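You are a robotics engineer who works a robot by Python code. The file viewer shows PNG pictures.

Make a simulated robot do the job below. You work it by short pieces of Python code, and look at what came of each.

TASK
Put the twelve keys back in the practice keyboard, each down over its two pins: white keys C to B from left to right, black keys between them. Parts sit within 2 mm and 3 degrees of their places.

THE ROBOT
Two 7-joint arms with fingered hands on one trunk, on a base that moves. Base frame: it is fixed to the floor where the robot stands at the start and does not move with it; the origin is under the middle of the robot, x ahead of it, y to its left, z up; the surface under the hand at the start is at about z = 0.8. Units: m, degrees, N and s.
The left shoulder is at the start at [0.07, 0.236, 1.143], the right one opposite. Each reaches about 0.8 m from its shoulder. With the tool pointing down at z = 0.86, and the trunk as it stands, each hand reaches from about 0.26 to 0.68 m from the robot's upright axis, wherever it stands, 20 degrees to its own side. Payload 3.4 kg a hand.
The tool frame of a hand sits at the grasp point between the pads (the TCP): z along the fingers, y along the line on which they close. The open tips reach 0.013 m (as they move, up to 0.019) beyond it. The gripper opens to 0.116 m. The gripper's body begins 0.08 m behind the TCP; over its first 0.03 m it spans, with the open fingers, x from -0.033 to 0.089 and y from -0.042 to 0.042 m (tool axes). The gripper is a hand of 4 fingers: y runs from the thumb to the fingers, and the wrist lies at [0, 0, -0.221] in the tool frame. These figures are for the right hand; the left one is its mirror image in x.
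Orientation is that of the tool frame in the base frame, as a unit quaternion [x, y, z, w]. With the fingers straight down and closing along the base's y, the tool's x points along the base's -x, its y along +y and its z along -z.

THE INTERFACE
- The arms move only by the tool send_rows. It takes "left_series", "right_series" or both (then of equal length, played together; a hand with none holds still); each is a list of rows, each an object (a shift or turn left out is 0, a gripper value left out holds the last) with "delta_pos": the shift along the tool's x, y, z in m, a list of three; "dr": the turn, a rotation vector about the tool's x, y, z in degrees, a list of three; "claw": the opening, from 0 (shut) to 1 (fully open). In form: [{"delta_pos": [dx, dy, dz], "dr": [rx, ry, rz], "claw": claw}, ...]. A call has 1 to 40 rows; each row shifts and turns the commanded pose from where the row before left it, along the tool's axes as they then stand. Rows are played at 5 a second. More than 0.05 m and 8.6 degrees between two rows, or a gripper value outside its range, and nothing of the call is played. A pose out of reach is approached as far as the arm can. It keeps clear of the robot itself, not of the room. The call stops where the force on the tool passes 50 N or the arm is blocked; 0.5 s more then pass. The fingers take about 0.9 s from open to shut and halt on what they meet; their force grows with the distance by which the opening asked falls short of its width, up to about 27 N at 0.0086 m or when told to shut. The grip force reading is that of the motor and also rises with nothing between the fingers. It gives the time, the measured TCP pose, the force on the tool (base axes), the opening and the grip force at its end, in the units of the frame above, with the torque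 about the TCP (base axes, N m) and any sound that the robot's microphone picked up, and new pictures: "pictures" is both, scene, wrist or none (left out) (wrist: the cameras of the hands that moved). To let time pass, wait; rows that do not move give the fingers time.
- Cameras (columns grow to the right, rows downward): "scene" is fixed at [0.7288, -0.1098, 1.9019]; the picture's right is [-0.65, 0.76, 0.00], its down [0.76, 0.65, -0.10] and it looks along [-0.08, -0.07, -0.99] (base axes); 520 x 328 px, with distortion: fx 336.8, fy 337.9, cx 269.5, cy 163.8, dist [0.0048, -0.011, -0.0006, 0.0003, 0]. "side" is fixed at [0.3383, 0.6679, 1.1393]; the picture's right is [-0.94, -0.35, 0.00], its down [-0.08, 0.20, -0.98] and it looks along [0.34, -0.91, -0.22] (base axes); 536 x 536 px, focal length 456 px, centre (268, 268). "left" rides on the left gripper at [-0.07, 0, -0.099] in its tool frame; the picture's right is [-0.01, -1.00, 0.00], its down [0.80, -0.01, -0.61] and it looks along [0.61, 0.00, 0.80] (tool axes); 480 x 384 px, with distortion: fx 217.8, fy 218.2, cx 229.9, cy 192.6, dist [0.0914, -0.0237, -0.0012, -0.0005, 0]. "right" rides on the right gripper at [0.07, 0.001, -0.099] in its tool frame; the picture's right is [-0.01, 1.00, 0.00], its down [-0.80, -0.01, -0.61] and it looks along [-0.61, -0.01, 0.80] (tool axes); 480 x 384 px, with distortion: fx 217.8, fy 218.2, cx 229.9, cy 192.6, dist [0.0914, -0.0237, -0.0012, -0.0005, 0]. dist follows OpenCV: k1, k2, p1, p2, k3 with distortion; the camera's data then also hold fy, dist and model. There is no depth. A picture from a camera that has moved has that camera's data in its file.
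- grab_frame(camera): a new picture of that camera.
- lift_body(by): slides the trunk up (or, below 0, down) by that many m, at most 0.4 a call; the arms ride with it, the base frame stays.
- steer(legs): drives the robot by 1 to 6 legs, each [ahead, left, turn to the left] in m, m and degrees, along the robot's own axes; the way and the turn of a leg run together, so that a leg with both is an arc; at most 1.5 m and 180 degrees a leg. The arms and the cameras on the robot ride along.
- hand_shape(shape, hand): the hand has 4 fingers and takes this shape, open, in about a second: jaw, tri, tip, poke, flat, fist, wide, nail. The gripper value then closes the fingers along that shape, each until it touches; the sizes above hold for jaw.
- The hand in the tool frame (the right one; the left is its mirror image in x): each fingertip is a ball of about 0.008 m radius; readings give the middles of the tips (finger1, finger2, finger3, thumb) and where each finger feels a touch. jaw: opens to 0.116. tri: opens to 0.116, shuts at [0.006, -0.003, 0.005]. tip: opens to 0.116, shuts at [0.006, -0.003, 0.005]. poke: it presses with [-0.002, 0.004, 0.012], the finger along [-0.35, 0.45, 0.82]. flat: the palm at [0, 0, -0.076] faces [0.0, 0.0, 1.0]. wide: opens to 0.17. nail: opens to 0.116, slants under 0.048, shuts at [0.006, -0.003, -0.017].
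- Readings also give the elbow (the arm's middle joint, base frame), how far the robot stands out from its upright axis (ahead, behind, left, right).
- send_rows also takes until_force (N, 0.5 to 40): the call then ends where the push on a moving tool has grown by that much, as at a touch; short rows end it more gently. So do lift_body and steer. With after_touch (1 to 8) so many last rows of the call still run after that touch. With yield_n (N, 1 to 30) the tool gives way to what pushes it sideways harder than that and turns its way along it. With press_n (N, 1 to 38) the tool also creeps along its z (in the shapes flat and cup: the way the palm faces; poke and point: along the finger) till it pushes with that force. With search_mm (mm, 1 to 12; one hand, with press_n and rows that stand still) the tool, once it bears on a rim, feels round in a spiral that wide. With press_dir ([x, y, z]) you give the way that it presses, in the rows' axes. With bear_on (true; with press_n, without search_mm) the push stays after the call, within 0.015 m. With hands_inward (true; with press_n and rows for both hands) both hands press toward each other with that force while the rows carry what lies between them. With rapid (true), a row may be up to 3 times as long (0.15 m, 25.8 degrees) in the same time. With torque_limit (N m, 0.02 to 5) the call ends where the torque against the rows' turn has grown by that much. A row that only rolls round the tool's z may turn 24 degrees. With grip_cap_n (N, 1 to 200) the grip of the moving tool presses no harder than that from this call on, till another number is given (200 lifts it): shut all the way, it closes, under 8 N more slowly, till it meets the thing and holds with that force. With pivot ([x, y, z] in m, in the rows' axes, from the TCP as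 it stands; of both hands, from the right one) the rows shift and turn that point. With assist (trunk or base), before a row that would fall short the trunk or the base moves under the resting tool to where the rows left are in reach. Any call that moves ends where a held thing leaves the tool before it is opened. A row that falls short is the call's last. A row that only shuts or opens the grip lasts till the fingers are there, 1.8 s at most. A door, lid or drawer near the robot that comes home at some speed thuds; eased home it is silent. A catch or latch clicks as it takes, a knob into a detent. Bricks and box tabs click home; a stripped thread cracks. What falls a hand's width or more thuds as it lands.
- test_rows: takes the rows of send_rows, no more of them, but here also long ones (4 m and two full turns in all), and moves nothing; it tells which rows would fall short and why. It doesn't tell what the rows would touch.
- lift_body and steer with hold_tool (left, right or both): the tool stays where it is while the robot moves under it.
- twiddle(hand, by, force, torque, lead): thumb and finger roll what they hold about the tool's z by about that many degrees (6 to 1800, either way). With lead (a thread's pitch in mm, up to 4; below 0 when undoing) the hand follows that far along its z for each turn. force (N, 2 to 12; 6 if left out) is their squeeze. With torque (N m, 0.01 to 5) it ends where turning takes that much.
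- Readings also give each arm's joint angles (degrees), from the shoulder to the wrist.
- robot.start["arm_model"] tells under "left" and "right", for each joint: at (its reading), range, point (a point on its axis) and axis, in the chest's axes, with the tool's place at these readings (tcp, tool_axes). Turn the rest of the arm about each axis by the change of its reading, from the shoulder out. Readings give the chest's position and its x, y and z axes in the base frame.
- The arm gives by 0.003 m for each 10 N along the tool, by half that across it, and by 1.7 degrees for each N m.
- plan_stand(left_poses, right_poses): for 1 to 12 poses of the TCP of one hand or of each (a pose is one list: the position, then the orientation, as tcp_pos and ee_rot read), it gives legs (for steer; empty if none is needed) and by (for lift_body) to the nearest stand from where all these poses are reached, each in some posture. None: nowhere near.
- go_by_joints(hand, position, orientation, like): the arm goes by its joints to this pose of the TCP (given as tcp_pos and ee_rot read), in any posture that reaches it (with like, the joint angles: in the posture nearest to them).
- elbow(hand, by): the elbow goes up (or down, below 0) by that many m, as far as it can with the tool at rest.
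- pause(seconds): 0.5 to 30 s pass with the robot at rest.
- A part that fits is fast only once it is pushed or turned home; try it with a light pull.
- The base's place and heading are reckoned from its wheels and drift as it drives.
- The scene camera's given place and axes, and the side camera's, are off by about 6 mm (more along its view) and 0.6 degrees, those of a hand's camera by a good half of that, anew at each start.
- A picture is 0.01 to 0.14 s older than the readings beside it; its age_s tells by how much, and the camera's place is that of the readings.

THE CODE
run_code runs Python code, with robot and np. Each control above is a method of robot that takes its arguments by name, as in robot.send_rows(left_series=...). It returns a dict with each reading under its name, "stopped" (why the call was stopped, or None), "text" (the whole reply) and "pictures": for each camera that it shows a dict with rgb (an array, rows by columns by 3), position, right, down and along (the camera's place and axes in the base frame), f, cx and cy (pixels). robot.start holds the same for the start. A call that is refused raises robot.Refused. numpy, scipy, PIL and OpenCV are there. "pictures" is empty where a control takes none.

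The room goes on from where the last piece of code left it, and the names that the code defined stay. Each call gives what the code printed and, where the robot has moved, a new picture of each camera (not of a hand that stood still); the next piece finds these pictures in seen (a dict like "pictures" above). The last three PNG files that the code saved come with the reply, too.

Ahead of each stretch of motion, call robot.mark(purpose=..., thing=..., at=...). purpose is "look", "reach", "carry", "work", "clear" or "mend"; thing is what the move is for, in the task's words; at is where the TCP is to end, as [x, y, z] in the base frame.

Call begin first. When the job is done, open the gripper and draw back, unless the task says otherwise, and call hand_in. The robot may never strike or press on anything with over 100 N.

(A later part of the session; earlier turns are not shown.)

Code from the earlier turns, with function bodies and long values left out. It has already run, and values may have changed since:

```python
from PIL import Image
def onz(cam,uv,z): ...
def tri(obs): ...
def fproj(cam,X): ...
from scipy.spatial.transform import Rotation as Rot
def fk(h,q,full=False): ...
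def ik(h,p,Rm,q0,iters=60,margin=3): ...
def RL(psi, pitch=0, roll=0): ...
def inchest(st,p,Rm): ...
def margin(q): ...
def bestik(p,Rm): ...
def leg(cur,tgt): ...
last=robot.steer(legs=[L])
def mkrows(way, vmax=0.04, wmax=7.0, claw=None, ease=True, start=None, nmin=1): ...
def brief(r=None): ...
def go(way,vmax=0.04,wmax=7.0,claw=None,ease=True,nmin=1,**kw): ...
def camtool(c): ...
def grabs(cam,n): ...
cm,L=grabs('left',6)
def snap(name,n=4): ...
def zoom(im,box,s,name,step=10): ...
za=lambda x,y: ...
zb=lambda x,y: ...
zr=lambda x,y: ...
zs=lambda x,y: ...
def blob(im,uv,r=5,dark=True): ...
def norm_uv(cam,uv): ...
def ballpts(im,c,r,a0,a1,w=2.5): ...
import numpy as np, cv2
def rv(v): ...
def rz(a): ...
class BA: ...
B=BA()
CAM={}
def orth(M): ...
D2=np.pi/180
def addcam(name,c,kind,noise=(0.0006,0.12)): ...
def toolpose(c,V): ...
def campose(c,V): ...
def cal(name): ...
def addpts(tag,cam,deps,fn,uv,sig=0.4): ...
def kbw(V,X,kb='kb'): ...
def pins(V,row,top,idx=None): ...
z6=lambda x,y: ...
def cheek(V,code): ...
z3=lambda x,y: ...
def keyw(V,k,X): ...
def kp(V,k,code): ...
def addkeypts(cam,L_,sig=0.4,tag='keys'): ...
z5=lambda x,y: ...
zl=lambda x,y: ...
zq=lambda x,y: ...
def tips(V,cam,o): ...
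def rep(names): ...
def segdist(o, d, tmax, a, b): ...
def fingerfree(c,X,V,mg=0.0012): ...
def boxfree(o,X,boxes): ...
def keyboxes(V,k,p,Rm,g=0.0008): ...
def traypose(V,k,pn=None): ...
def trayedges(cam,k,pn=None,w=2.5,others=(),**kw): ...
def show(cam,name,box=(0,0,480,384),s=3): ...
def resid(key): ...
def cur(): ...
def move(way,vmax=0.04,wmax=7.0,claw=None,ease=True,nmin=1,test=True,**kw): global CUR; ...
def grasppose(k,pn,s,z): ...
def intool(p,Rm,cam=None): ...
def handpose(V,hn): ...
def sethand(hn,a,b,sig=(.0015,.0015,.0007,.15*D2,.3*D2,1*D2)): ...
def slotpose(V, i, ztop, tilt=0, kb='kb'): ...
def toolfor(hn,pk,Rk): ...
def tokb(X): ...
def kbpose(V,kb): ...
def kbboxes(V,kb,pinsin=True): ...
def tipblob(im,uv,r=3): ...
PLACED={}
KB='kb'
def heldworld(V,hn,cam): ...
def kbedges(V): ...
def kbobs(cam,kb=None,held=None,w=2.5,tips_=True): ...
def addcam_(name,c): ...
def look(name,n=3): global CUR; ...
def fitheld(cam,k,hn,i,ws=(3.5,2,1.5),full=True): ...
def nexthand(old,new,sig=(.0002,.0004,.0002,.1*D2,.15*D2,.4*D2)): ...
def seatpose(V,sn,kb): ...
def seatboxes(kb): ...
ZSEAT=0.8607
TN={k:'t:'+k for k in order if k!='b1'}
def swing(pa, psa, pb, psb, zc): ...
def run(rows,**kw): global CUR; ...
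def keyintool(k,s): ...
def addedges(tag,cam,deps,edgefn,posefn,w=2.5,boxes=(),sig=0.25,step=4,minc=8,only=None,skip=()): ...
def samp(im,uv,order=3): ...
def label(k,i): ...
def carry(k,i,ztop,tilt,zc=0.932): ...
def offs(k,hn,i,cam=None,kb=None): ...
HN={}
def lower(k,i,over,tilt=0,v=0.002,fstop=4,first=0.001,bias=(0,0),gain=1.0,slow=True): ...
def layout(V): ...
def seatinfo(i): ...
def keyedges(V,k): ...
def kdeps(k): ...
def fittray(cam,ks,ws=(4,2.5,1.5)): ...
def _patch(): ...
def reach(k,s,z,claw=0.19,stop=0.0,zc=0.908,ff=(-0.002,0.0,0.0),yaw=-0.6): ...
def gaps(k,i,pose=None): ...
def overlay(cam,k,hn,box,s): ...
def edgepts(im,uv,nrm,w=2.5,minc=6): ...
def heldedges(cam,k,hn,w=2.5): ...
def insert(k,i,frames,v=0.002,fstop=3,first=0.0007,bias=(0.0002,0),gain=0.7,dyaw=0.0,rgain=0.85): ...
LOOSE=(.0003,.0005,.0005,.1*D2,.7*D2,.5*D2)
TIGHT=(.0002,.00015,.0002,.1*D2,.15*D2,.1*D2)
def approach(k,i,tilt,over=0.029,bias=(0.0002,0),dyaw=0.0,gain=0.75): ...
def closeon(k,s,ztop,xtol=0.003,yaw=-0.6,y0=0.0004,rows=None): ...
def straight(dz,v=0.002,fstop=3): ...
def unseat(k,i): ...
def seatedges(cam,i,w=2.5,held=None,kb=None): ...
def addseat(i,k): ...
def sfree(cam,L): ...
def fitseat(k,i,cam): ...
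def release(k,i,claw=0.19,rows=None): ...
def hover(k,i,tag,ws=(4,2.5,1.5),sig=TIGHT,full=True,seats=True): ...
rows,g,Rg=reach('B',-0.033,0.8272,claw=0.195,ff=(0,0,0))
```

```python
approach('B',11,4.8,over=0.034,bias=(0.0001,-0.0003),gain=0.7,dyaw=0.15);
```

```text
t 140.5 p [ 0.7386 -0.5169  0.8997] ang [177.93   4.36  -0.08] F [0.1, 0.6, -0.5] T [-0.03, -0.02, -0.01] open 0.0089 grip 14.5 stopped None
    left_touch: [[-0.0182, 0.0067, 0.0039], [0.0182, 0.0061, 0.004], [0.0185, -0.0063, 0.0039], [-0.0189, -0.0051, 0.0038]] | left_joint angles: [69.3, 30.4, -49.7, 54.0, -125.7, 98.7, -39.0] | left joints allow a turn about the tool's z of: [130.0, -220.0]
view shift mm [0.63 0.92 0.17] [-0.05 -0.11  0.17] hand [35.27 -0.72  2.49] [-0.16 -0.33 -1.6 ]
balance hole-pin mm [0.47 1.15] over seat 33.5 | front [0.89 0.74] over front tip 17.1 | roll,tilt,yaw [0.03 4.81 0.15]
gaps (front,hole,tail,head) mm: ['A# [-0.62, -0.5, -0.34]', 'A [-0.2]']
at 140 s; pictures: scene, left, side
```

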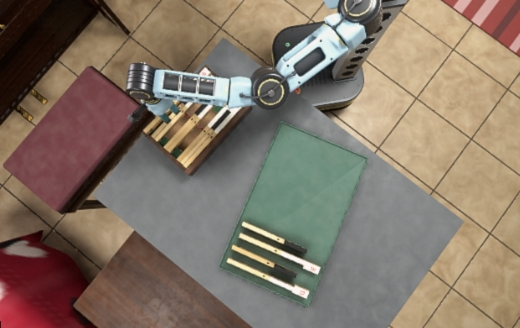

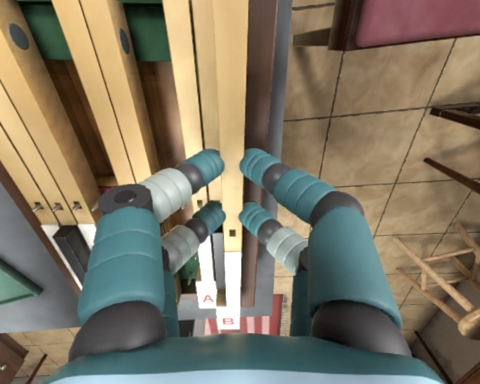

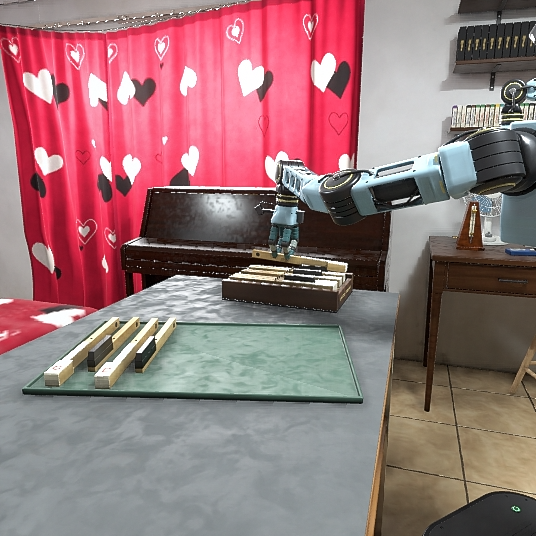

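```python
def nudge(dx,dy,dz=0.0,dyaw=0.0,n=2):
    p0,R0_=cur();Zk=rz(B.val[KB][3]);d=Zk@[dx,dy,dz]
    return run([{'delta_pos':R0_.T@d/n,'dr':R0_.T@[0,0,dyaw/n]} for j in range(n)],until_force=3)
nudge(-0.0002,-0.0012,0,n=3)
hover('B',11,'h3',full=False);gaps('B',11)
```

```text
t 141.3 p [ 0.7383 -0.5168  0.8979] ang [177.93   4.24  -0.08] F [-0.8, 0.0, -0.2] T [-0.01, -0.04, 0.0] open 0.0089 grip 14.5 stopped None
    left_touch: [[-0.0187, 0.0071, 0.004], [0.0181, 0.0055, 0.0044], [0.0187, -0.0056, 0.0046], [-0.0188, -0.0045, 0.004]] | left_joint angles: [69.3, 30.3, -49.7, 54.0, -125.7, 98.7, -38.9] | left joints allow a turn about the tool's z of: [130.0, -220.0]
view shift mm [ 0.45  1.53 -0.43] [-0.1  -0.11  0.19] hand [35.2  -0.7   2.48] [-0.16 -0.29 -1.6 ]
balance hole-pin mm [-0.02  0.61] over seat 33.4 | front [0.38 0.23] over front tip 17.2 | roll,tilt,yaw [0.04 4.73 0.14]
gaps (front,hole,tail,head) mm: ['A# [-0.14, 0.04, 0.27]', 'A [0.33]']
at 141 s; pictures: scene, side
```

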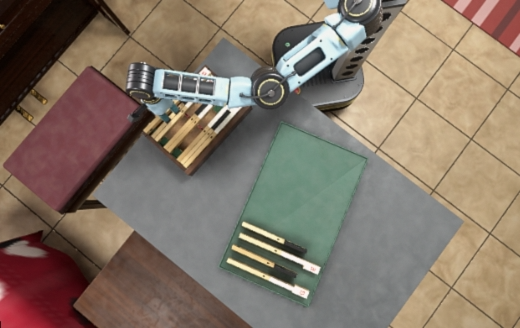

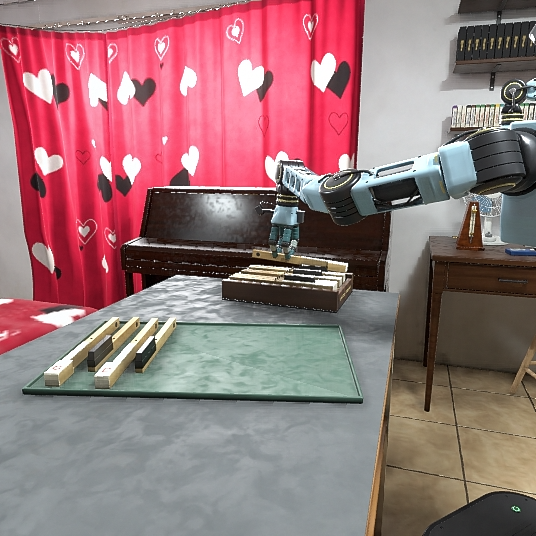

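```python
_,R0_=cur();Zk=rz(B.val[KB][3])
rows=[{'delta_pos':R0_.T@Zk@[0.0001,-0.0005,0]},{'delta_pos':R0_.T@Zk@[0,-0.0004,-0.0005]}]+[{'delta_pos':R0_.T@[0,0,-0.00205]} for j in range(7)]
run(rows,until_force=3)
a,f,o=hover('B',11,'h4',sig=(.0002,.0003,.0002,.1*D2,.3*D2,.25*D2),full=False);gaps('B',11)
```

```text
t 143.5 p [ 0.7376 -0.5174  0.8829] ang [177.93   4.24  -0.19] F [-0.2, 0.6, -0.5] T [0.01, -0.01, 0.04] open 0.0081 grip 14.1 stopped None
    left_touch: [[-0.0192, 0.0066, 0.0047], [0.0178, 0.0052, 0.0036], [0.0189, -0.0061, 0.0036], [-0.0178, -0.0047, 0.0033]] | left_joint angles: [68.3, 29.8, -50.2, 53.0, -125.9, 96.9, -39.1] | left joints allow a turn about the tool's z of: [130.0, -220.0]
view shift mm [ 0.17 -0.13 -0.51] [ 0.02 -0.07  0.1 ] hand [35.37 -0.51  2.19] [-0.16 -0.19 -1.1 ]
balance hole-pin mm [-0.08 -0.41] over seat 19.4 | front [0.35 0.27] over front tip 3.5 | roll,tilt,yaw [-0.06  4.62 -0.35]
gaps (front,hole,tail,head) mm: ['A# [0.06, 1.06, 2.36]', 'A [0.1]']
at 144 s; pictures: scene, left, side
```

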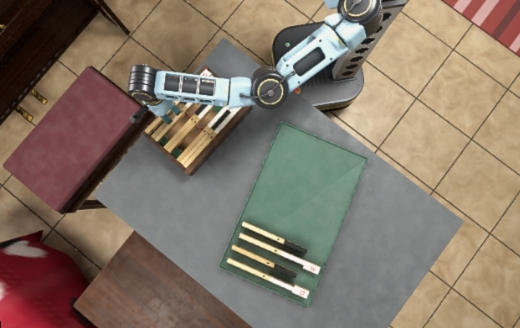

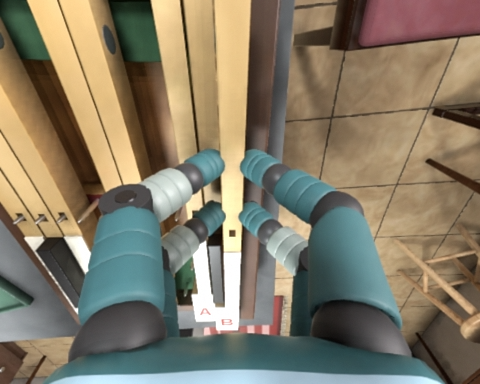

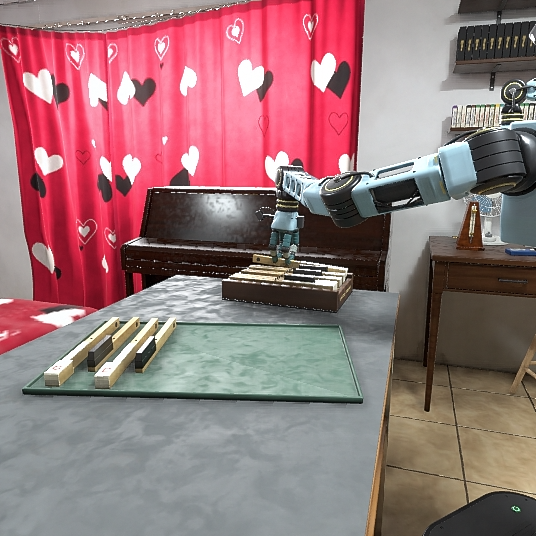

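```python
Image.fromarray(np.hstack([zoom(CAM[n]['rgb'],(170,210,275,338),7,None,10) for n in('h3_B','h4_B')])).save('a.png')
resid('h4_B/S9.');resid('h4_B/S10.');resid('h4_B/H.');resid('h4_B/Hs.')
sd2,_=grabs('side',4);zoom(sd2['rgb'],(235,235,360,305),11,'c.png',10);
```

```text
h4_B/S9. sl:-0.10/0.34(40) sr:-0.08/0.11(40) il:0.19/0.12(9) hl:0.25/0.00(1) hf:0.24/0.12(5)
h4_B/S10. sl:0.03/0.11(39) kb:0.56/0.00(1) kf:-0.27/0.45(3)
h4_B/H. o1:0.11/0.01(2) o2:-0.07/0.00(2) o3:-0.08/0.00(2) o4:-0.46/0.01(2) wb:0.40/0.02(5) hf:-0.01/0.05(6)
h4_B/Hs. sl:0.02/0.22(47) sr:-0.01/0.13(48) il:0.06/0.10(14) ir:-0.00/0.14(14) hl:0.18/0.15(2) hr:-0.18/0.17(6)
at 144 s; pictures: a.png, c.png
```

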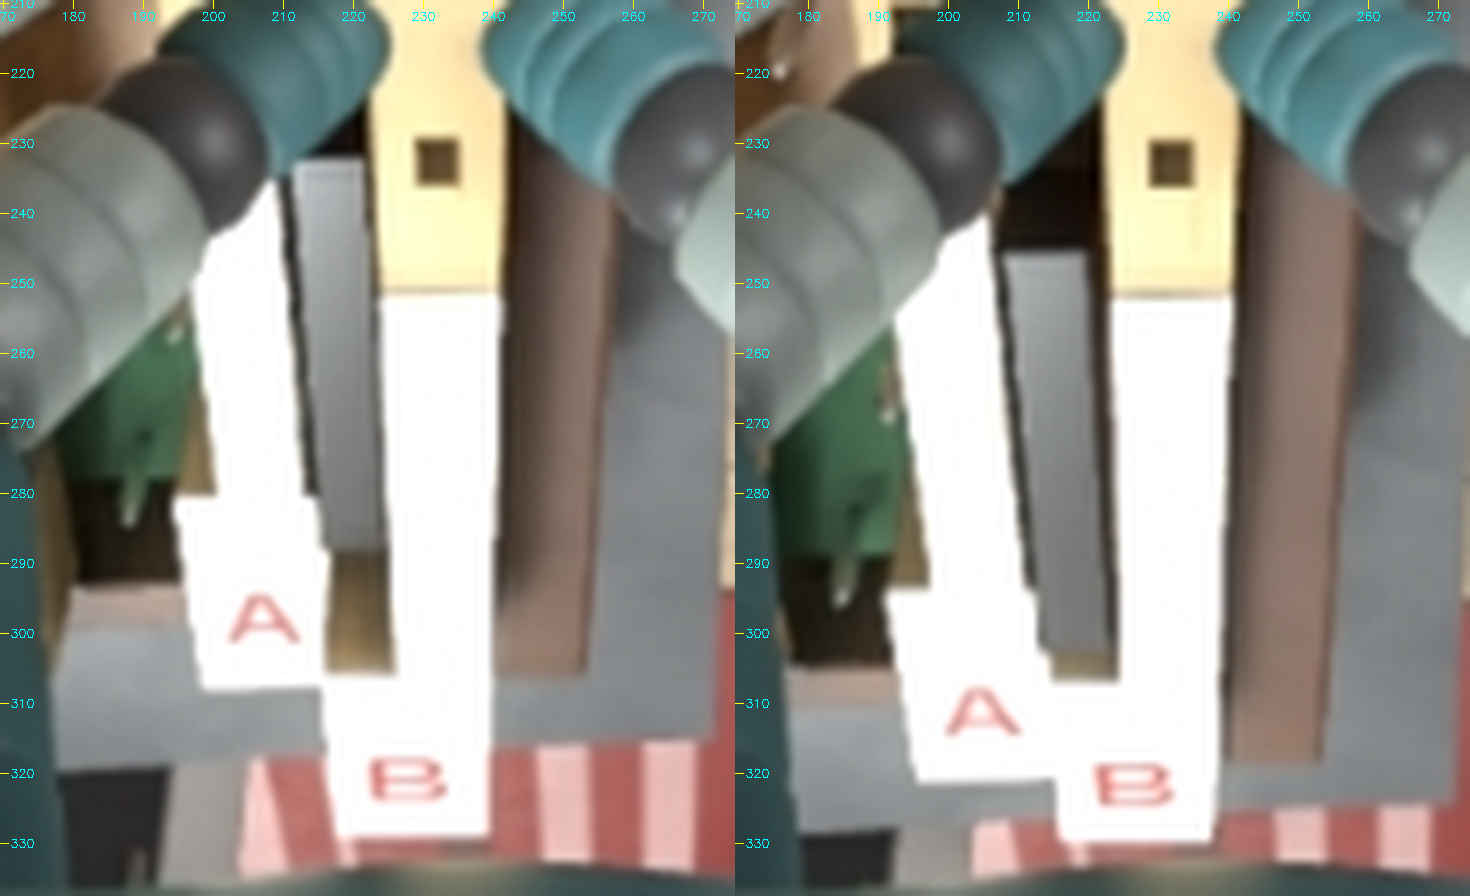

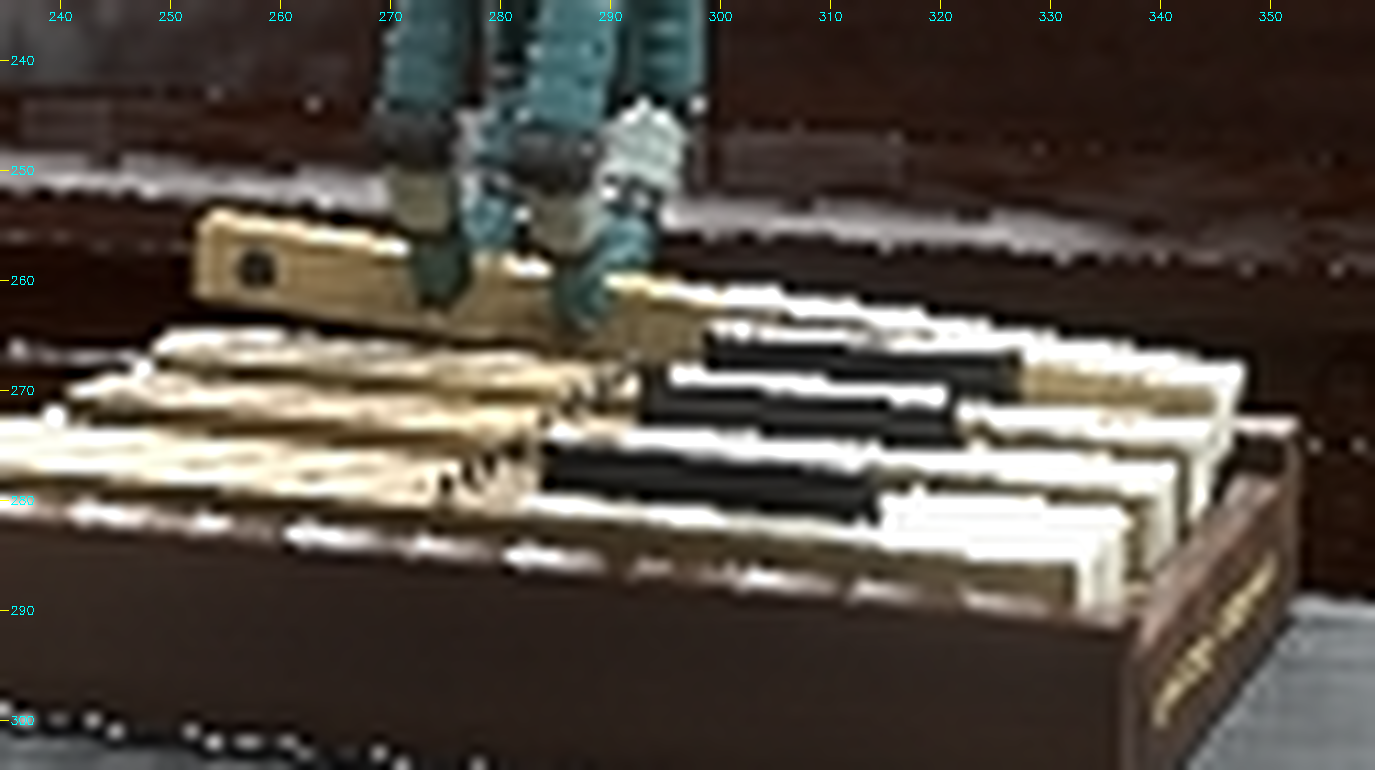

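```python
straight(cur()[0][2]-0.8775)
a,f,o=hover('B',11,'h5',sig=LOOSE,full=False)
if o<0.0145 and np.abs(f).max()<0.0015:
    release('B',11,claw=0.18);zoom(CAM['r_B']['rgb'],(160,150,310,335),5,'a.png')
```

```text
t 144.7 p [ 0.7385 -0.5175  0.8778] ang [177.93   4.24  -0.19] F [-0.4, 0.4, -0.1] T [-0.02, 0.08, 0.0] open 0.0081 grip 13.8 stopped None
    left_touch: [[-0.0185, 0.0066, 0.0034], [0.0177, 0.0068, 0.0037], [0.0188, -0.0051, 0.0039], [-0.0182, -0.0057, 0.0042]] | left_joint angles: [67.9, 29.6, -50.4, 52.3, -126.0, 96.1, -39.4] | left joints allow a turn about the tool's z of: [130.0, -220.0]
view shift mm [0.13 0.71 0.3 ] [-0.05 -0.08  0.16] hand [35.26 -0.55  1.78] [-0.17  0.49 -1.2 ]
balance hole-pin mm [ 0.09 -0.42] over seat 13.0 | front [0.4  0.12] over front tip -1.4 | roll,tilt,yaw [-0.1   3.88 -0.29]
t 145.7 p [ 0.738  -0.5174  0.8776] ang [177.93   4.24  -0.19] F [-0.2, -0.5, 0.4] T [0.03, 0.02, 0.01] open 0.0218 grip 0.2 stopped None
    left_mean force: [-0.05, 0.2, 0.49] | left_touch: [-, [0.0232, 0.02, 0.0128], -, -] | left_joint angles: [67.7, 29.8, -50.4, 52.7, -126.0, 96.1, -39.2] | left joints allow a turn about the tool's z of: [130.0, -220.0]
r_B/S11. sl:-0.00/0.14(59) sr:-0.03/0.09(59) o2:-0.18/0.00(2) o3:-0.46/0.01(2) wb:0.17/0.02(4) il:0.13/0.18(12) ir:0.03/0.10(15) hl:-0.34/0.11(4) hr:0.06/0.15(7) hf:-0.04/0.15(6)
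B  hole x,y,z mm [ 0.27 -0.48  0.37] front y -0.38 roll,tilt,yaw [ 0.01  0.48 -0.08]
at 146 s; pictures: scene, left, side, a.png
```

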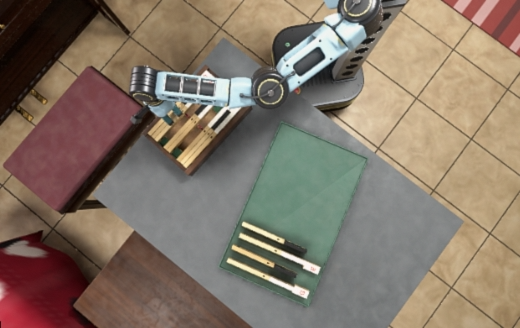

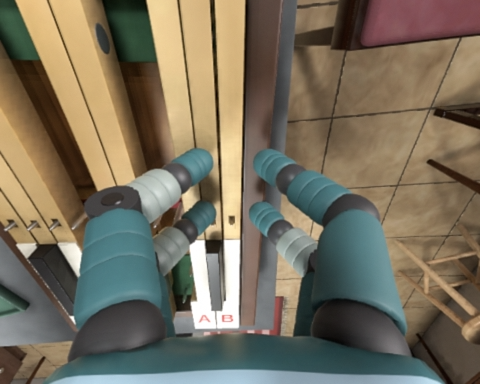

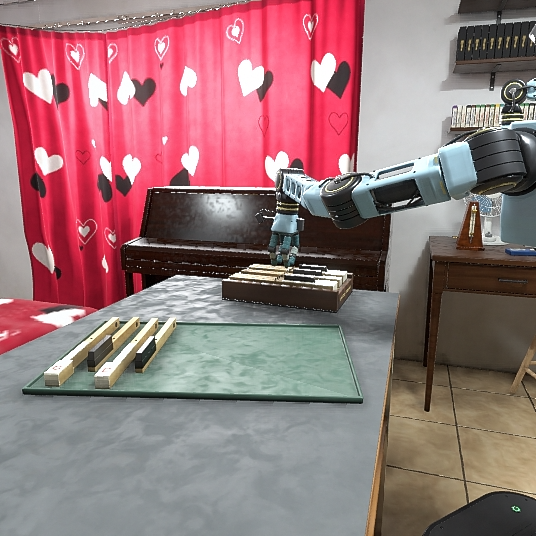

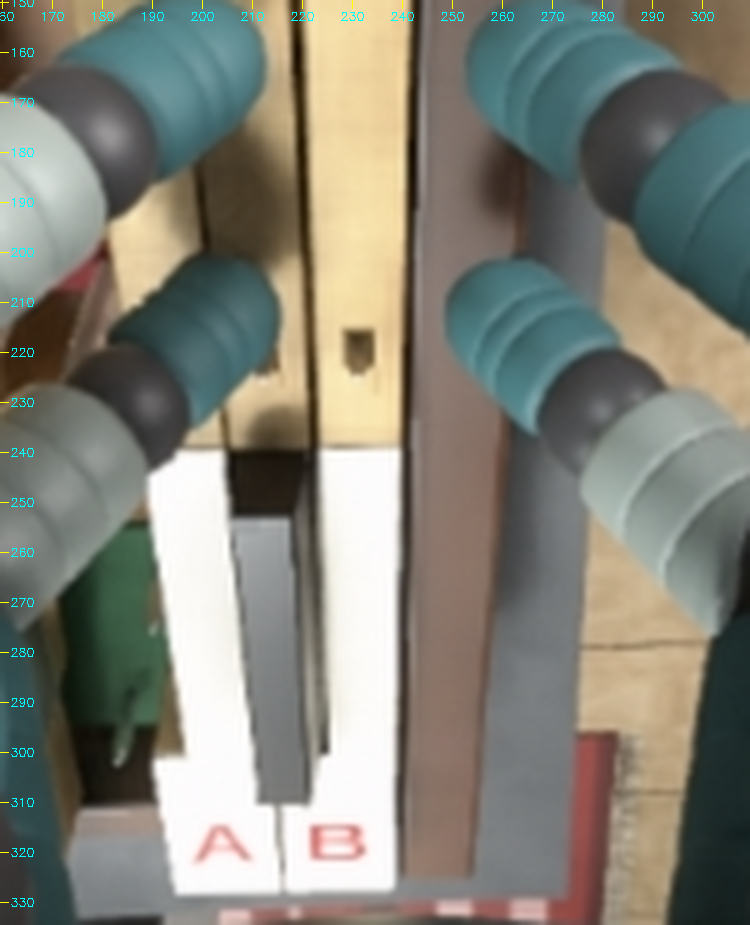

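```python
r0=cal('r0');s1=cal('stand1')
print('foot',onz(r0,[(166,53),(384,35)],0.0),tri([(r0,(165.5,53)),(s1,(222,44))]))
print('top edge',onz(cal('scene'),[(222,39),(464,221)],0.804),onz(cal('tray0'),[(232,330),(370,125)],0.804))
zoom(CAM['stand1']['rgb'],(130,0,300,130),7,'a.png')
G_={k:grasppose(k,TN[k],0.047 if k[0]=='b' else -0.033,0.84 if k[0]=='b' else 0.827)[0] for k in TN};print(G_)
for st in [(0.14,-0.105,-68,1.143),(0.135,-0.12,-62,1.143),(0.145,-0.09,-75,1.143)]:
    s=''
    for k,g in G_.items():
        for z in(g[2],0.92):
            m,j,q=bestik(*inchest(st,[g[0],g[1],z],RL(107)));s+=' %s:%d(j%d,e%d)'%(k,m,j,q[3] if q is not None else 0)
    for p in([0.738,-0.463,0.877],[0.738,-0.463,0.935],[0.657,-0.476,0.874]):
        m,j,q=bestik(*inchest(st,p,RL(179,4)));s+=' kb:%d(j%d,e%d)'%(m,j,q[3] if q is not None else 0)
    print(st,s)
q=lambda p,Rm:[float(x) for x in p]+[float(x) for x in Rot.from_matrix(Rm).as_quat()]
print(robot.plan_stand(left_poses=[q(g,RL(107)) for k,g in G_.items() if k!='G']+[q([0.738,-0.463,0.9],RL(179,4))])['text'],last['robot x, y, heading'])
```

```text
foot [[ 0.4346 -0.5728  0.    ]
 [ 0.3905  0.3908  0.    ]] (array([ 0.4417, -0.5791, -0.0257]), [array([0.7, 1.2]), array([1. , 0.6])])
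top edge [[ 0.4309 -0.5748  0.804 ]
 [ 0.3787  0.4173  0.804 ]] [[ 0.375   0.299   0.804 ]
 [ 0.4113 -0.2275  0.804 ]]
{'b4': array([0.7962, 0.0445, 0.84  ]), 'E': array([ 0.8521, -0.0155,  0.827 ]), 'b5': array([0.8726, 0.0675, 0.84  ]), 'G': array([0.9343, 0.0067, 0.827 ])}
(0.14, -0.105, -68, 1.143)  b4:14(j2,e93) b4:11(j2,e96) E:31(j2,e79) E:27(j2,e82) b5:23(j7,e66) b5:24(j7,e68) G:17(j7,e38) G:21(j7,e44) kb:33(j6,e66) kb:28(j6,e67) kb:33(j6,e81)
(0.135, -0.12, -62, 1.143)  b4:22(j2,e92) b4:19(j2,e94) E:39(j7,e76) E:28(j6,e80) b5:24(j7,e63) b5:25(j7,e66) G:14(j7,e31) G:19(j7,e39) kb:33(j6,e60) kb:27(j6,e61) kb:36(j3,e76)
(0.145, -0.09, -75, 1.143)  b4:6(j2,e94) b4:2(j2,e96) E:21(j2,e80) E:17(j2,e84) b5:20(j2,e66) b5:17(j2,e69) G:18(j7,e41) G:20(j7,e47) kb:33(j6,e73) kb:25(j6,e73) kb:33(j6,e86)
legs: None
by: None [0.0577, -0.3595, -39.9]
at 146 s; pictures: scene, side, a.png
```

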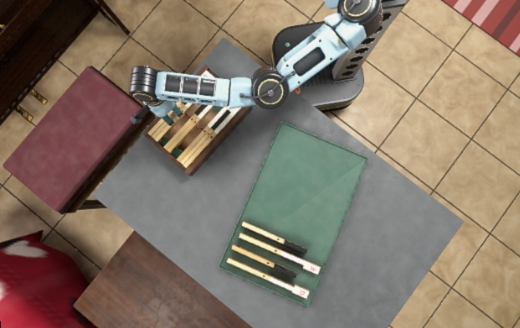

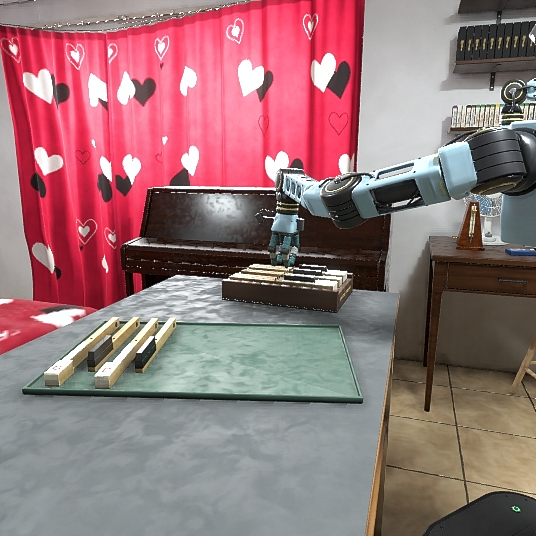

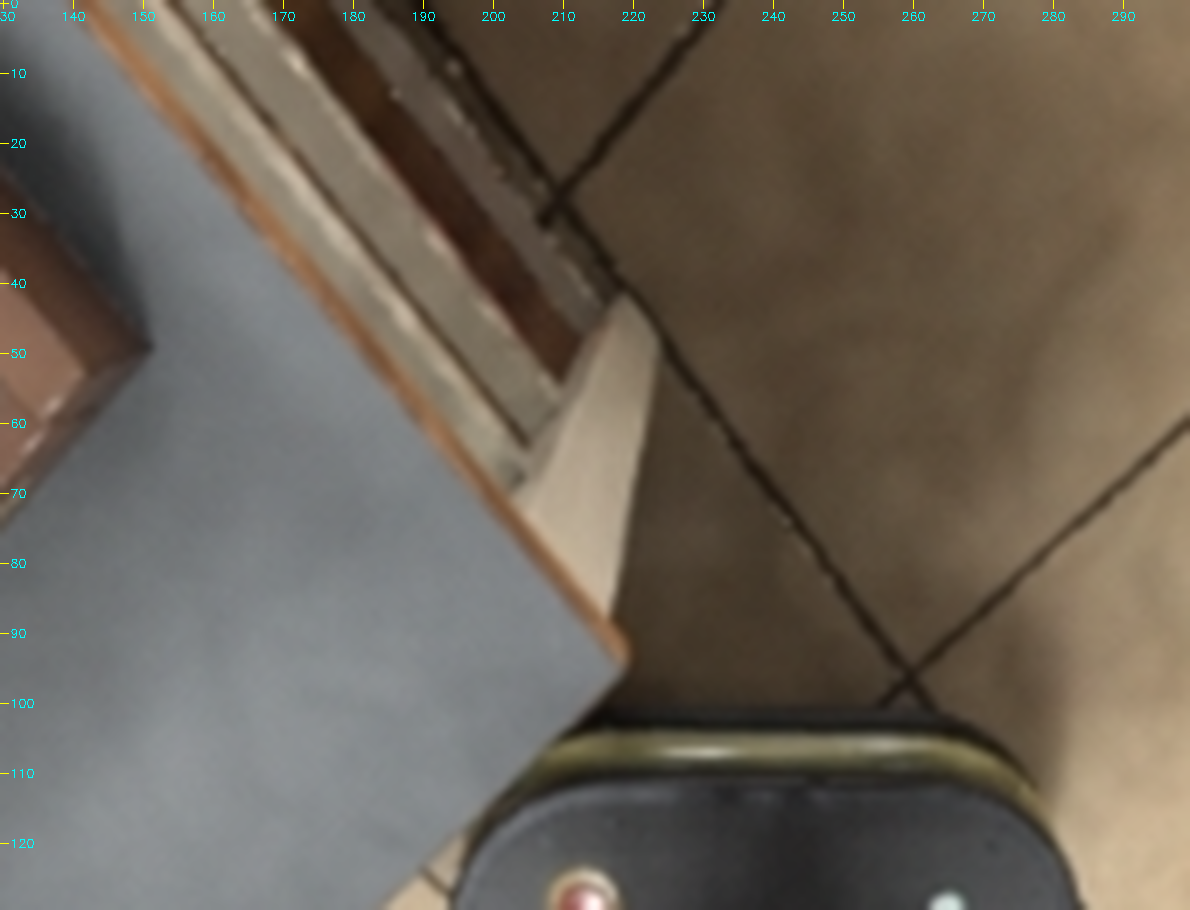

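```python
st2=(0.146,-0.028,-82,1.143)
def bestik(p,Rm):
    best=(-1,0,None)
    for q0 in ([90,90,-100,80,-90,80,-90],[130,70,-50,90,-40,70,-60],[35,110,-60,80,-75,65,-140],[10,120,-30,80,-60,60,-140],[60,40,-50,60,-110,95,-20]):
        q,ok=ik('left',p,Rm,q0,iters=40,margin=1)
        if ok:
            m,j=margin(q)
            if m>best[0]:best=(m,j,q)
    return best
ok=True
for k,g in list(G_.items())+[('kb',np.array([0.738,-0.463,0.877]))]:
    for z in(g[2],0.93):
        m,j,q=bestik(*inchest(st2,[g[0],g[1],z],RL(107) if k!='kb' else RL(179,4)));print(k,round(m),j,None if q is None else np.round(q));ok&=m>4
assert ok
robot.mark(purpose='clear',thing='white key B',at=[0.738,-0.517,0.93])
_,R0_=cur()
run([{'delta_pos':R0_.T@[0,0,z]} for z in(0.008,0.017,0.02,0.01)])
look('up_B')
for w in(3.5,2,1.2):
    kbobs('up_B',w=max(w,1.5))
    if w<3:
        for j in PLACED: seatedges('up_B',j,w)
    B.solve(free=['v:up_B']+(sfree('up_B',PLACED) if w<3 else []),iters=4)
for j in sorted(PLACED): seatinfo(j)
L=leg(np.array(last['robot x, y, heading']),st2[:3]);print(L)
robot.mark(purpose='reach',thing='black key',at=[0.796,0.045,0.84])
last=robot.steer(legs=[L]);brief();print(last['robot x, y, heading'],last['stands out']);CUR=None
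```

```text
b4 10 2 [  43.  137. -106.   97.  -49.   43. -145.]
b4 1 2 [  24.  146.  -97.   99.  -27.   48. -159.]
E 24 2 [  37.  123.  -97.   82.  -44.   47. -142.]
E 14 2 [  92.  133.  -89.   85.  -92.   93. -129.]
b5 20 7 [  59.  127. -109.   70.  -53.   58. -152.]
b5 13 2 [  44.  134.  -97.   73.  -44.   65. -155.]
G 23 7 [  99.  112. -115.   44.  -80.   76. -149.]
G 24 7 [  71.  116.  -87.   49.  -74.   84. -148.]
kb 34 6 [ 90.  64. -99.  63. -90.  81. -10.]
kb 26 6 [ 95.  65. -96.  64. -91.  89. -11.]
Traceback (most recent call last):
  File "code72", line 15, in <module>
    assert ok
           ^^
AssertionError
at 146 s; pictures: none, as the robot has not moved
```

```python
def bestik(p,Rm):
    best=(-1,0,None)
    for q0 in ([90,90,-100,80,-90,80,-90],[35,110,-60,80,-75,65,-140],[0,120,-30,80,-70,70,-140],[60,40,-50,60,-110,95,-20],[-20,125,-10,80,-80,70,-140]):
        q,ok=ik('left',p,Rm,q0,iters=40,margin=1)
        if not ok: continue
        for it in range(25):
            pos,Rt,pts,axs=fk('left',q,True);J=np.r_[np.cross(axs,pos-pts).T,axs.T];n=np.linalg.svd(J)[2][-1]
            m0=margin(q)[0];imp=False
            for s in(5,-5):
                q2,ok2=ik('left',p,Rm,q+s*n,iters=5,margin=0.5)
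                if ok2 and margin(q2)[0]>m0+0.05: q=q2;imp=True;break
            if not imp or margin(q)[0]>25:break
        m,j=margin(q)
        if m>best[0]:best=(m,j,q)
        if m>25:break
    return best
for st in [(0.146,-0.028,-82,1.143),(0.135,-0.04,-78,1.143),(0.128,-0.055,-74,1.143)]:
    s=''
    for k,g in G_.items():
        for z in(g[2],0.90):
            m,j,q=bestik(*inchest(st,[g[0],g[1],z],RL(107)));s+=' %s:%d(j%d,e%d)'%(k,m,j,q[3] if q is not None else 0)
    print(st,s)
```

```text
(0.146, -0.028, -82, 1.143)  b4:13(j2,e96) b4:5(j2,e98) E:24(j7,e81) E:15(j2,e84) b5:20(j2,e69) b5:16(j7,e72) G:23(j7,e43) G:25(j7,e49)
(0.135, -0.04, -78, 1.143)  b4:16(j2,e94) b4:8(j2,e96) E:25(j2,e78) E:21(j2,e82) b5:23(j2,e66) b5:20(j2,e69) G:20(j7,e37) G:23(j7,e43)
(0.128, -0.055, -74, 1.143)  b4:18(j2,e92) b4:10(j2,e94) E:29(j2,e76) E:26(j2,e79) b5:25(j7,e64) b5:24(j2,e66) G:16(j7,e31) G:21(j7,e38)
at 146 s; pictures: none, as the robot has not moved
```

```python
st2=(0.138,-0.04,-79)
robot.mark(purpose='clear',thing='white key B',at=[0.738,-0.517,0.93])
_,R0_=cur()
run([{'delta_pos':R0_.T@[0,0,z]} for z in(0.008,0.017,0.02,0.01)])
def survey(cam,w0=3.5):
    for w in(w0,2,1.2):
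        kbobs(cam,w=max(w,1.5))
        if w<3:
            for j in PLACED: seatedges(cam,j,w)
        B.solve(free=['v:'+cam]+(sfree(cam,PLACED) if w<3 else []),iters=4)
    for j in sorted(PLACED): seatinfo(j)
look('up_B');survey('up_B')
L=leg(np.array(last['robot x, y, heading']),st2);print(L)
robot.mark(purpose='reach',thing='black key',at=[0.796,0.045,0.84])
last=robot.steer(legs=[L]);brief();print(last['robot x, y, heading'],last['stands out']);CUR=None
```

```text
t 147.2 p [ 0.7378 -0.5193  0.9324] ang [177.93   4.24  -0.08] F [0.0, 0.2, -0.3] T [0.03, -0.02, 0.02] open 0.0209 grip 0.0 stopped None
    left_joint angles: [73.1, 30.1, -50.1, 53.7, -124.6, 102.0, -38.9] | left joints allow a turn about the tool's z of: [130.0, -220.0]
C  hole x,y,z mm [ 0.47 -0.05 -0.02] front y -0.10 roll,tilt,yaw [ 0.38  0.1  -0.05]
C# hole x,y,z mm [-0.49 -0.02 -0.12] front y 0.36 roll,tilt,yaw [-0.84 -0.11 -0.07]
D  hole x,y,z mm [0.54 0.1  0.1 ] front y -0.29 roll,tilt,yaw [-1.06  0.14  0.34]
F  hole x,y,z mm [-0.27 -0.32 -0.11] front y -0.06 roll,tilt,yaw [-0.04  0.22 -0.09]
F# hole x,y,z mm [-0.2  -0.26  0.32] front y -0.30 roll,tilt,yaw [-0.27  0.15  0.1 ]
A  hole x,y,z mm [ 0.31  0.32 -0.24] front y -0.45 roll,tilt,yaw [1.06 0.16 0.21]
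A# hole x,y,z mm [-0.23 -0.41 -0.13] front y -1.14 roll,tilt,yaw [0.91 0.06 0.3 ]
B  hole x,y,z mm [ 0.21 -0.49  0.3 ] front y -0.49 roll,tilt,yaw [ 0.04  0.42 -0.04]
[-0.23876058089658092, 0.23633888985761686, -39.2]
t 150.1 p [ 0.5693 -0.5948  0.9318] ang [138.52   4.28  -0.03] F [0.4, 0.0, 1.5] T [-0.04, 0.03, 0.06] open 0.0209 grip 0.1 stopped None
    left_joint angles: [73.2, 30.0, -50.2, 53.5, -124.7, 102.0, -38.9]
[0.1456, -0.0421, -79.2] [0.698, 0.263, 0.426, 0.495]
at 150 s; pictures: scene, right, left, side
```

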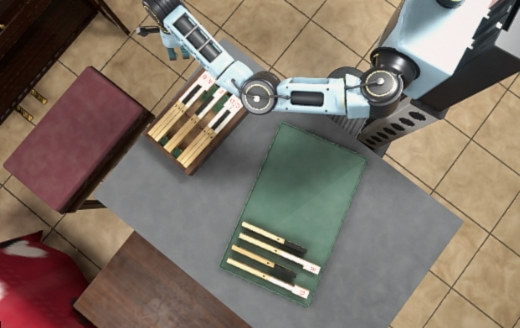

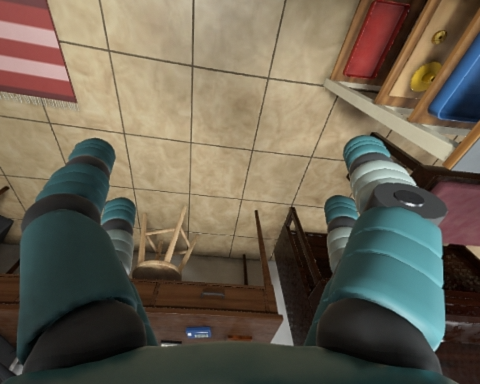

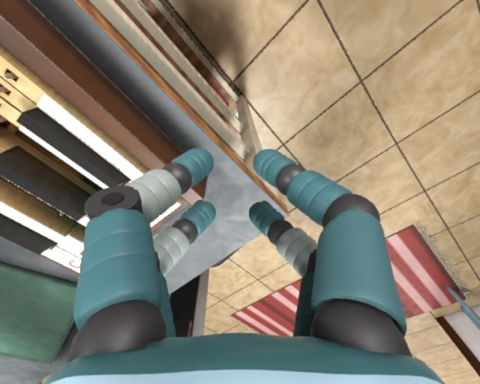

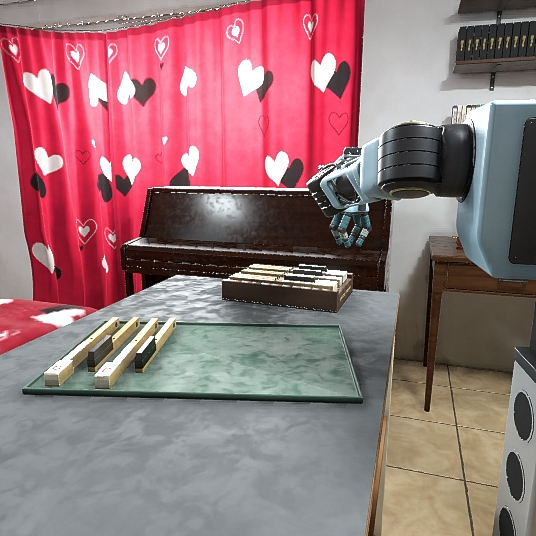

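```python
B.par('odo2',np.zeros(3),[.008,.008,0.7*D2]);O2=np.array([0.14,-0.04,0])
def toolpose(c,V):
    d=V['v:'+c['key']];Rt=rv(d[3:])@c['Rt'];pt=c['pt']+d[:3]
    if c['kind'] in('left0','right0'):
        o=V['odo0'];Z=rz(o[2]);Rt=Z@Rt;pt=Z@pt+[o[0],o[1],0]
    elif c.get('stand')==2:
        o=V['odo2'];Z=rz(o[2]);Rt=Z@Rt;pt=Z@(pt-O2)+O2+[o[0],o[1],0]
    return pt,Rt
STAND=2
def addcam_(name,c):
    cc=addcam(name,c,'left',(0.0008,0.14))
    if STAND==2: cc['deps'].append('odo2')
look('st2')
def wire(cam,name,box=(0,0,480,384),s=3):
    o=zoom(CAM[cam]['rgb'],box,s,None,20);cc=cal(cam);V=B.val
    L=[(kbpose(V,KB),kbedges(V))]+[(seatpose(V,'s:%d'%j,KB),keyedges(V,k)) for j,k in PLACED.items()]+[(traypose(V,k,TN[k]),keyedges(V,k)) for k in TN]
    for (p,Rm),E in L:
        for a,b in E.values():
            X=(np.array(a)+np.linspace(0,1,25)[:,None]*(np.array(b)-a))@Rm.T+p
            X=X[(X-cc['position'])@cc['along']>0.04]
            if len(X):
                for u in fproj(cc,X):
                    if abs(u).max()<1000: cv2.circle(o,(int((u[0]-box[0]+.5)*s),int((u[1]-box[1]+.5)*s)),1,(255,0,0),-1)
    Image.fromarray(o).save(name)
wire('st2','a.png',(0,0,240,300),5)
```

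```text
at 150 s; pictures: a.png
```

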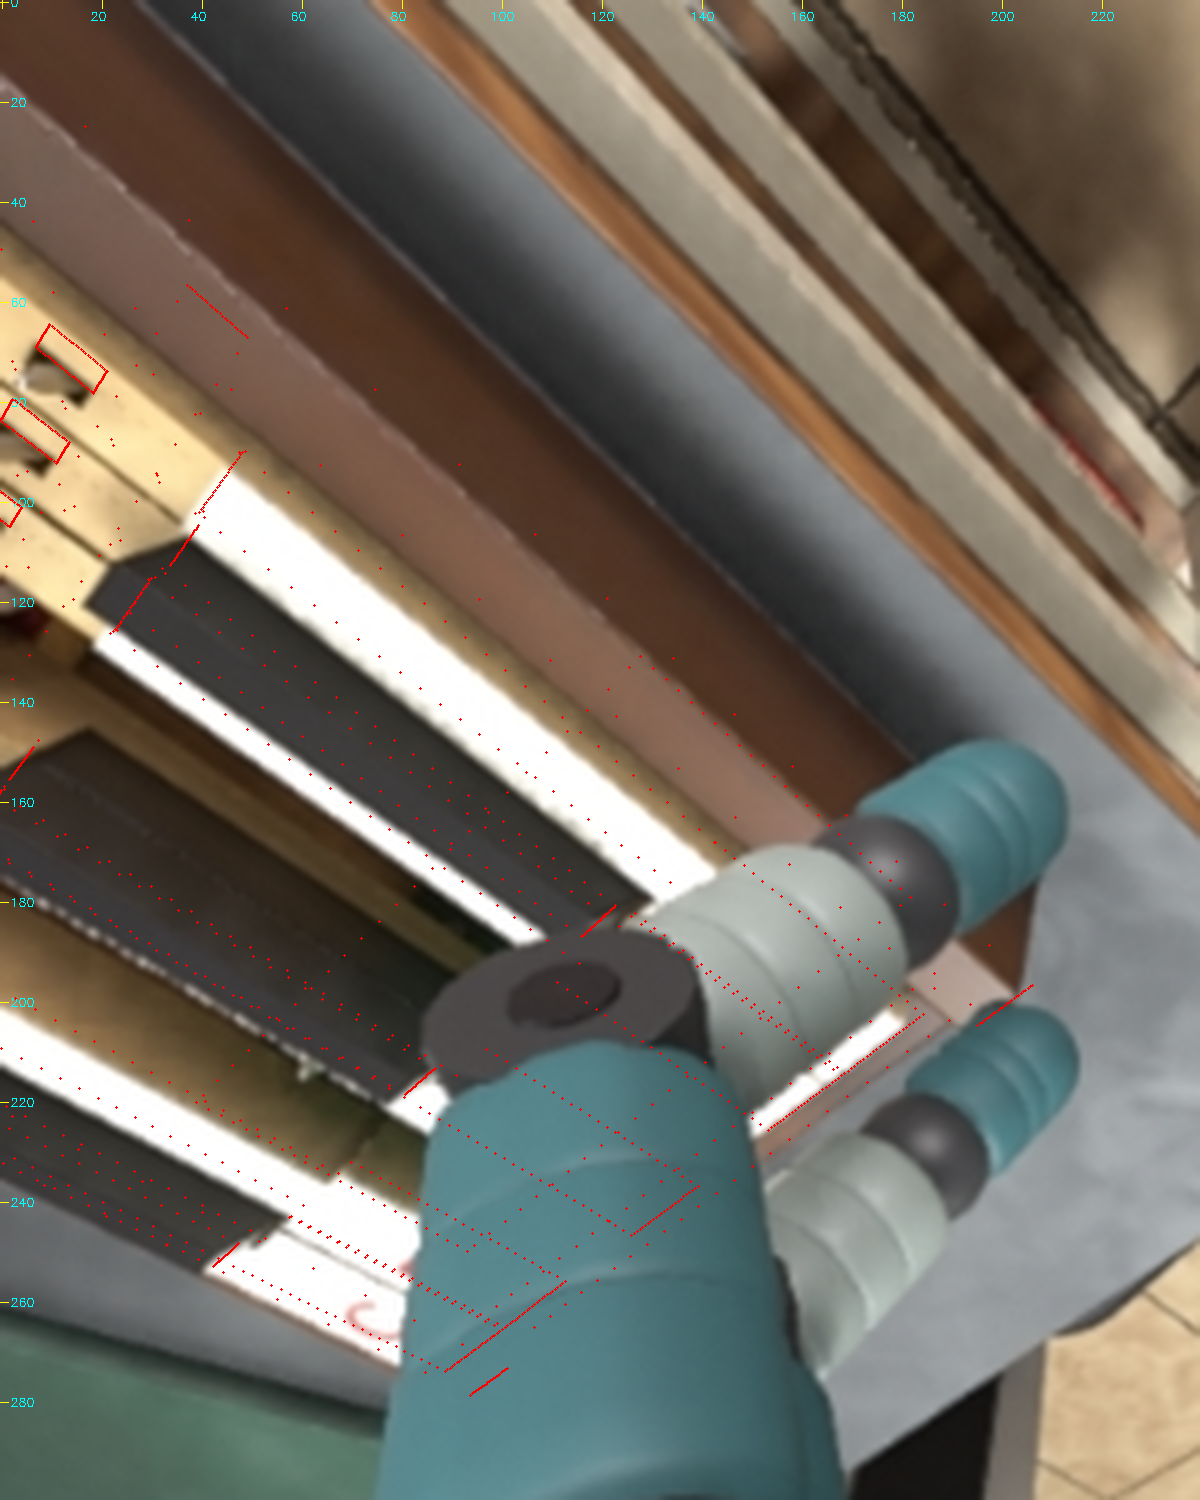

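```python
def spt(V,i,X):
    p,Rm=seatpose(V,'s:%d'%i,KB);return p+Rm@np.array(X)
def initpts(V):
    d=V['kdim'];o=V['ho:B'][0]
    return np.array([spt(V,11,[0,0,0]),spt(V,11,[d[1],d[4]/2,d[7]]),spt(V,11,[d[1],-d[4]/2,d[7]]),spt(V,11,[d[3],o+d[5]/2,d[7]]),spt(V,0,[d[2],V['ho:C'][0]-d[5]/2,d[7]])])
addpts('init','st2',[],initpts,[(12,74.5),(44.5,94),(35.5,104.5),(179,201),(41,253.5)],1.0)
B.solve(free=['odo2','v:st2']);print(B.val['odo2'],np.round(B.fac['st2/init'][1](B.val),1))
for w in(2,1.2):
    kbobs('st2',w=max(w,1.5))
    for j in PLACED: seatedges('st2',j,w)
    B.solve(free=['odo2','v:st2']+['sb:st2:%d'%j for j in PLACED])
print(B.val['odo2'],B.sd('odo2'))
def reach2(k,s,z,claw,stop,via):
    g,Rg=grasppose(k,TN[k],s,z);a1=np.degrees(B.val[TN[k]][2])-0.6;Rg=RL(a1)
    robot.mark(purpose='reach',thing=('black key' if k[0]=='b' else 'white key '+k),at=[float(x) for x in g])
    zt=0.876;rows=mkrows(via+[(np.r_[g[:2]+[-0.008,-0.05],0.897],RL(a1+3)),(np.r_[g[:2],zt],Rg)],0.04,7,claw,True,start=cur())
    d=zt-g[2]-stop;w=np.array([1.2,1,.5]);w=w/w.sum()
    return rows[:-1]+[dict(rows[-1],delta_pos=list(np.add(rows[-1]['delta_pos'],[0,0,d*w[0]])))]+[{'delta_pos':[0,0,float(d*x)]} for x in w[1:]]
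rows=reach2('E',-0.033,0.8272,0.17,0.028,[([0.72,-0.40,0.93],RL(130,2)),([0.81,-0.20,0.915],RL(117))])
run(rows)
look('p_E');wire('p_E','a.png',s=2)
```

```text
[-0.0044 -0.0085  0.0082] [-0.9  0.  -0.2 -0.7  0.   0.4  1.2  3.5  1.2  0. ]
[-0.0025 -0.0057  0.0044] [0.0016 0.0015 0.0028]
t 155.5 p [ 0.8554 -0.0136  0.8546] ang [107.09   0.07   0.09] F [0.5, 0.6, 0.7] T [-0.02, -0.02, 0.02] open 0.0197 grip 0.0 stopped None
    left_joint angles: [51.9, 124.8, -95.5, 81.9, -59.6, 58.4, -136.5] | left joints allow a turn about the tool's z of: [40.0, -360.0]
at 155 s; pictures: scene, left, side, a.png
```

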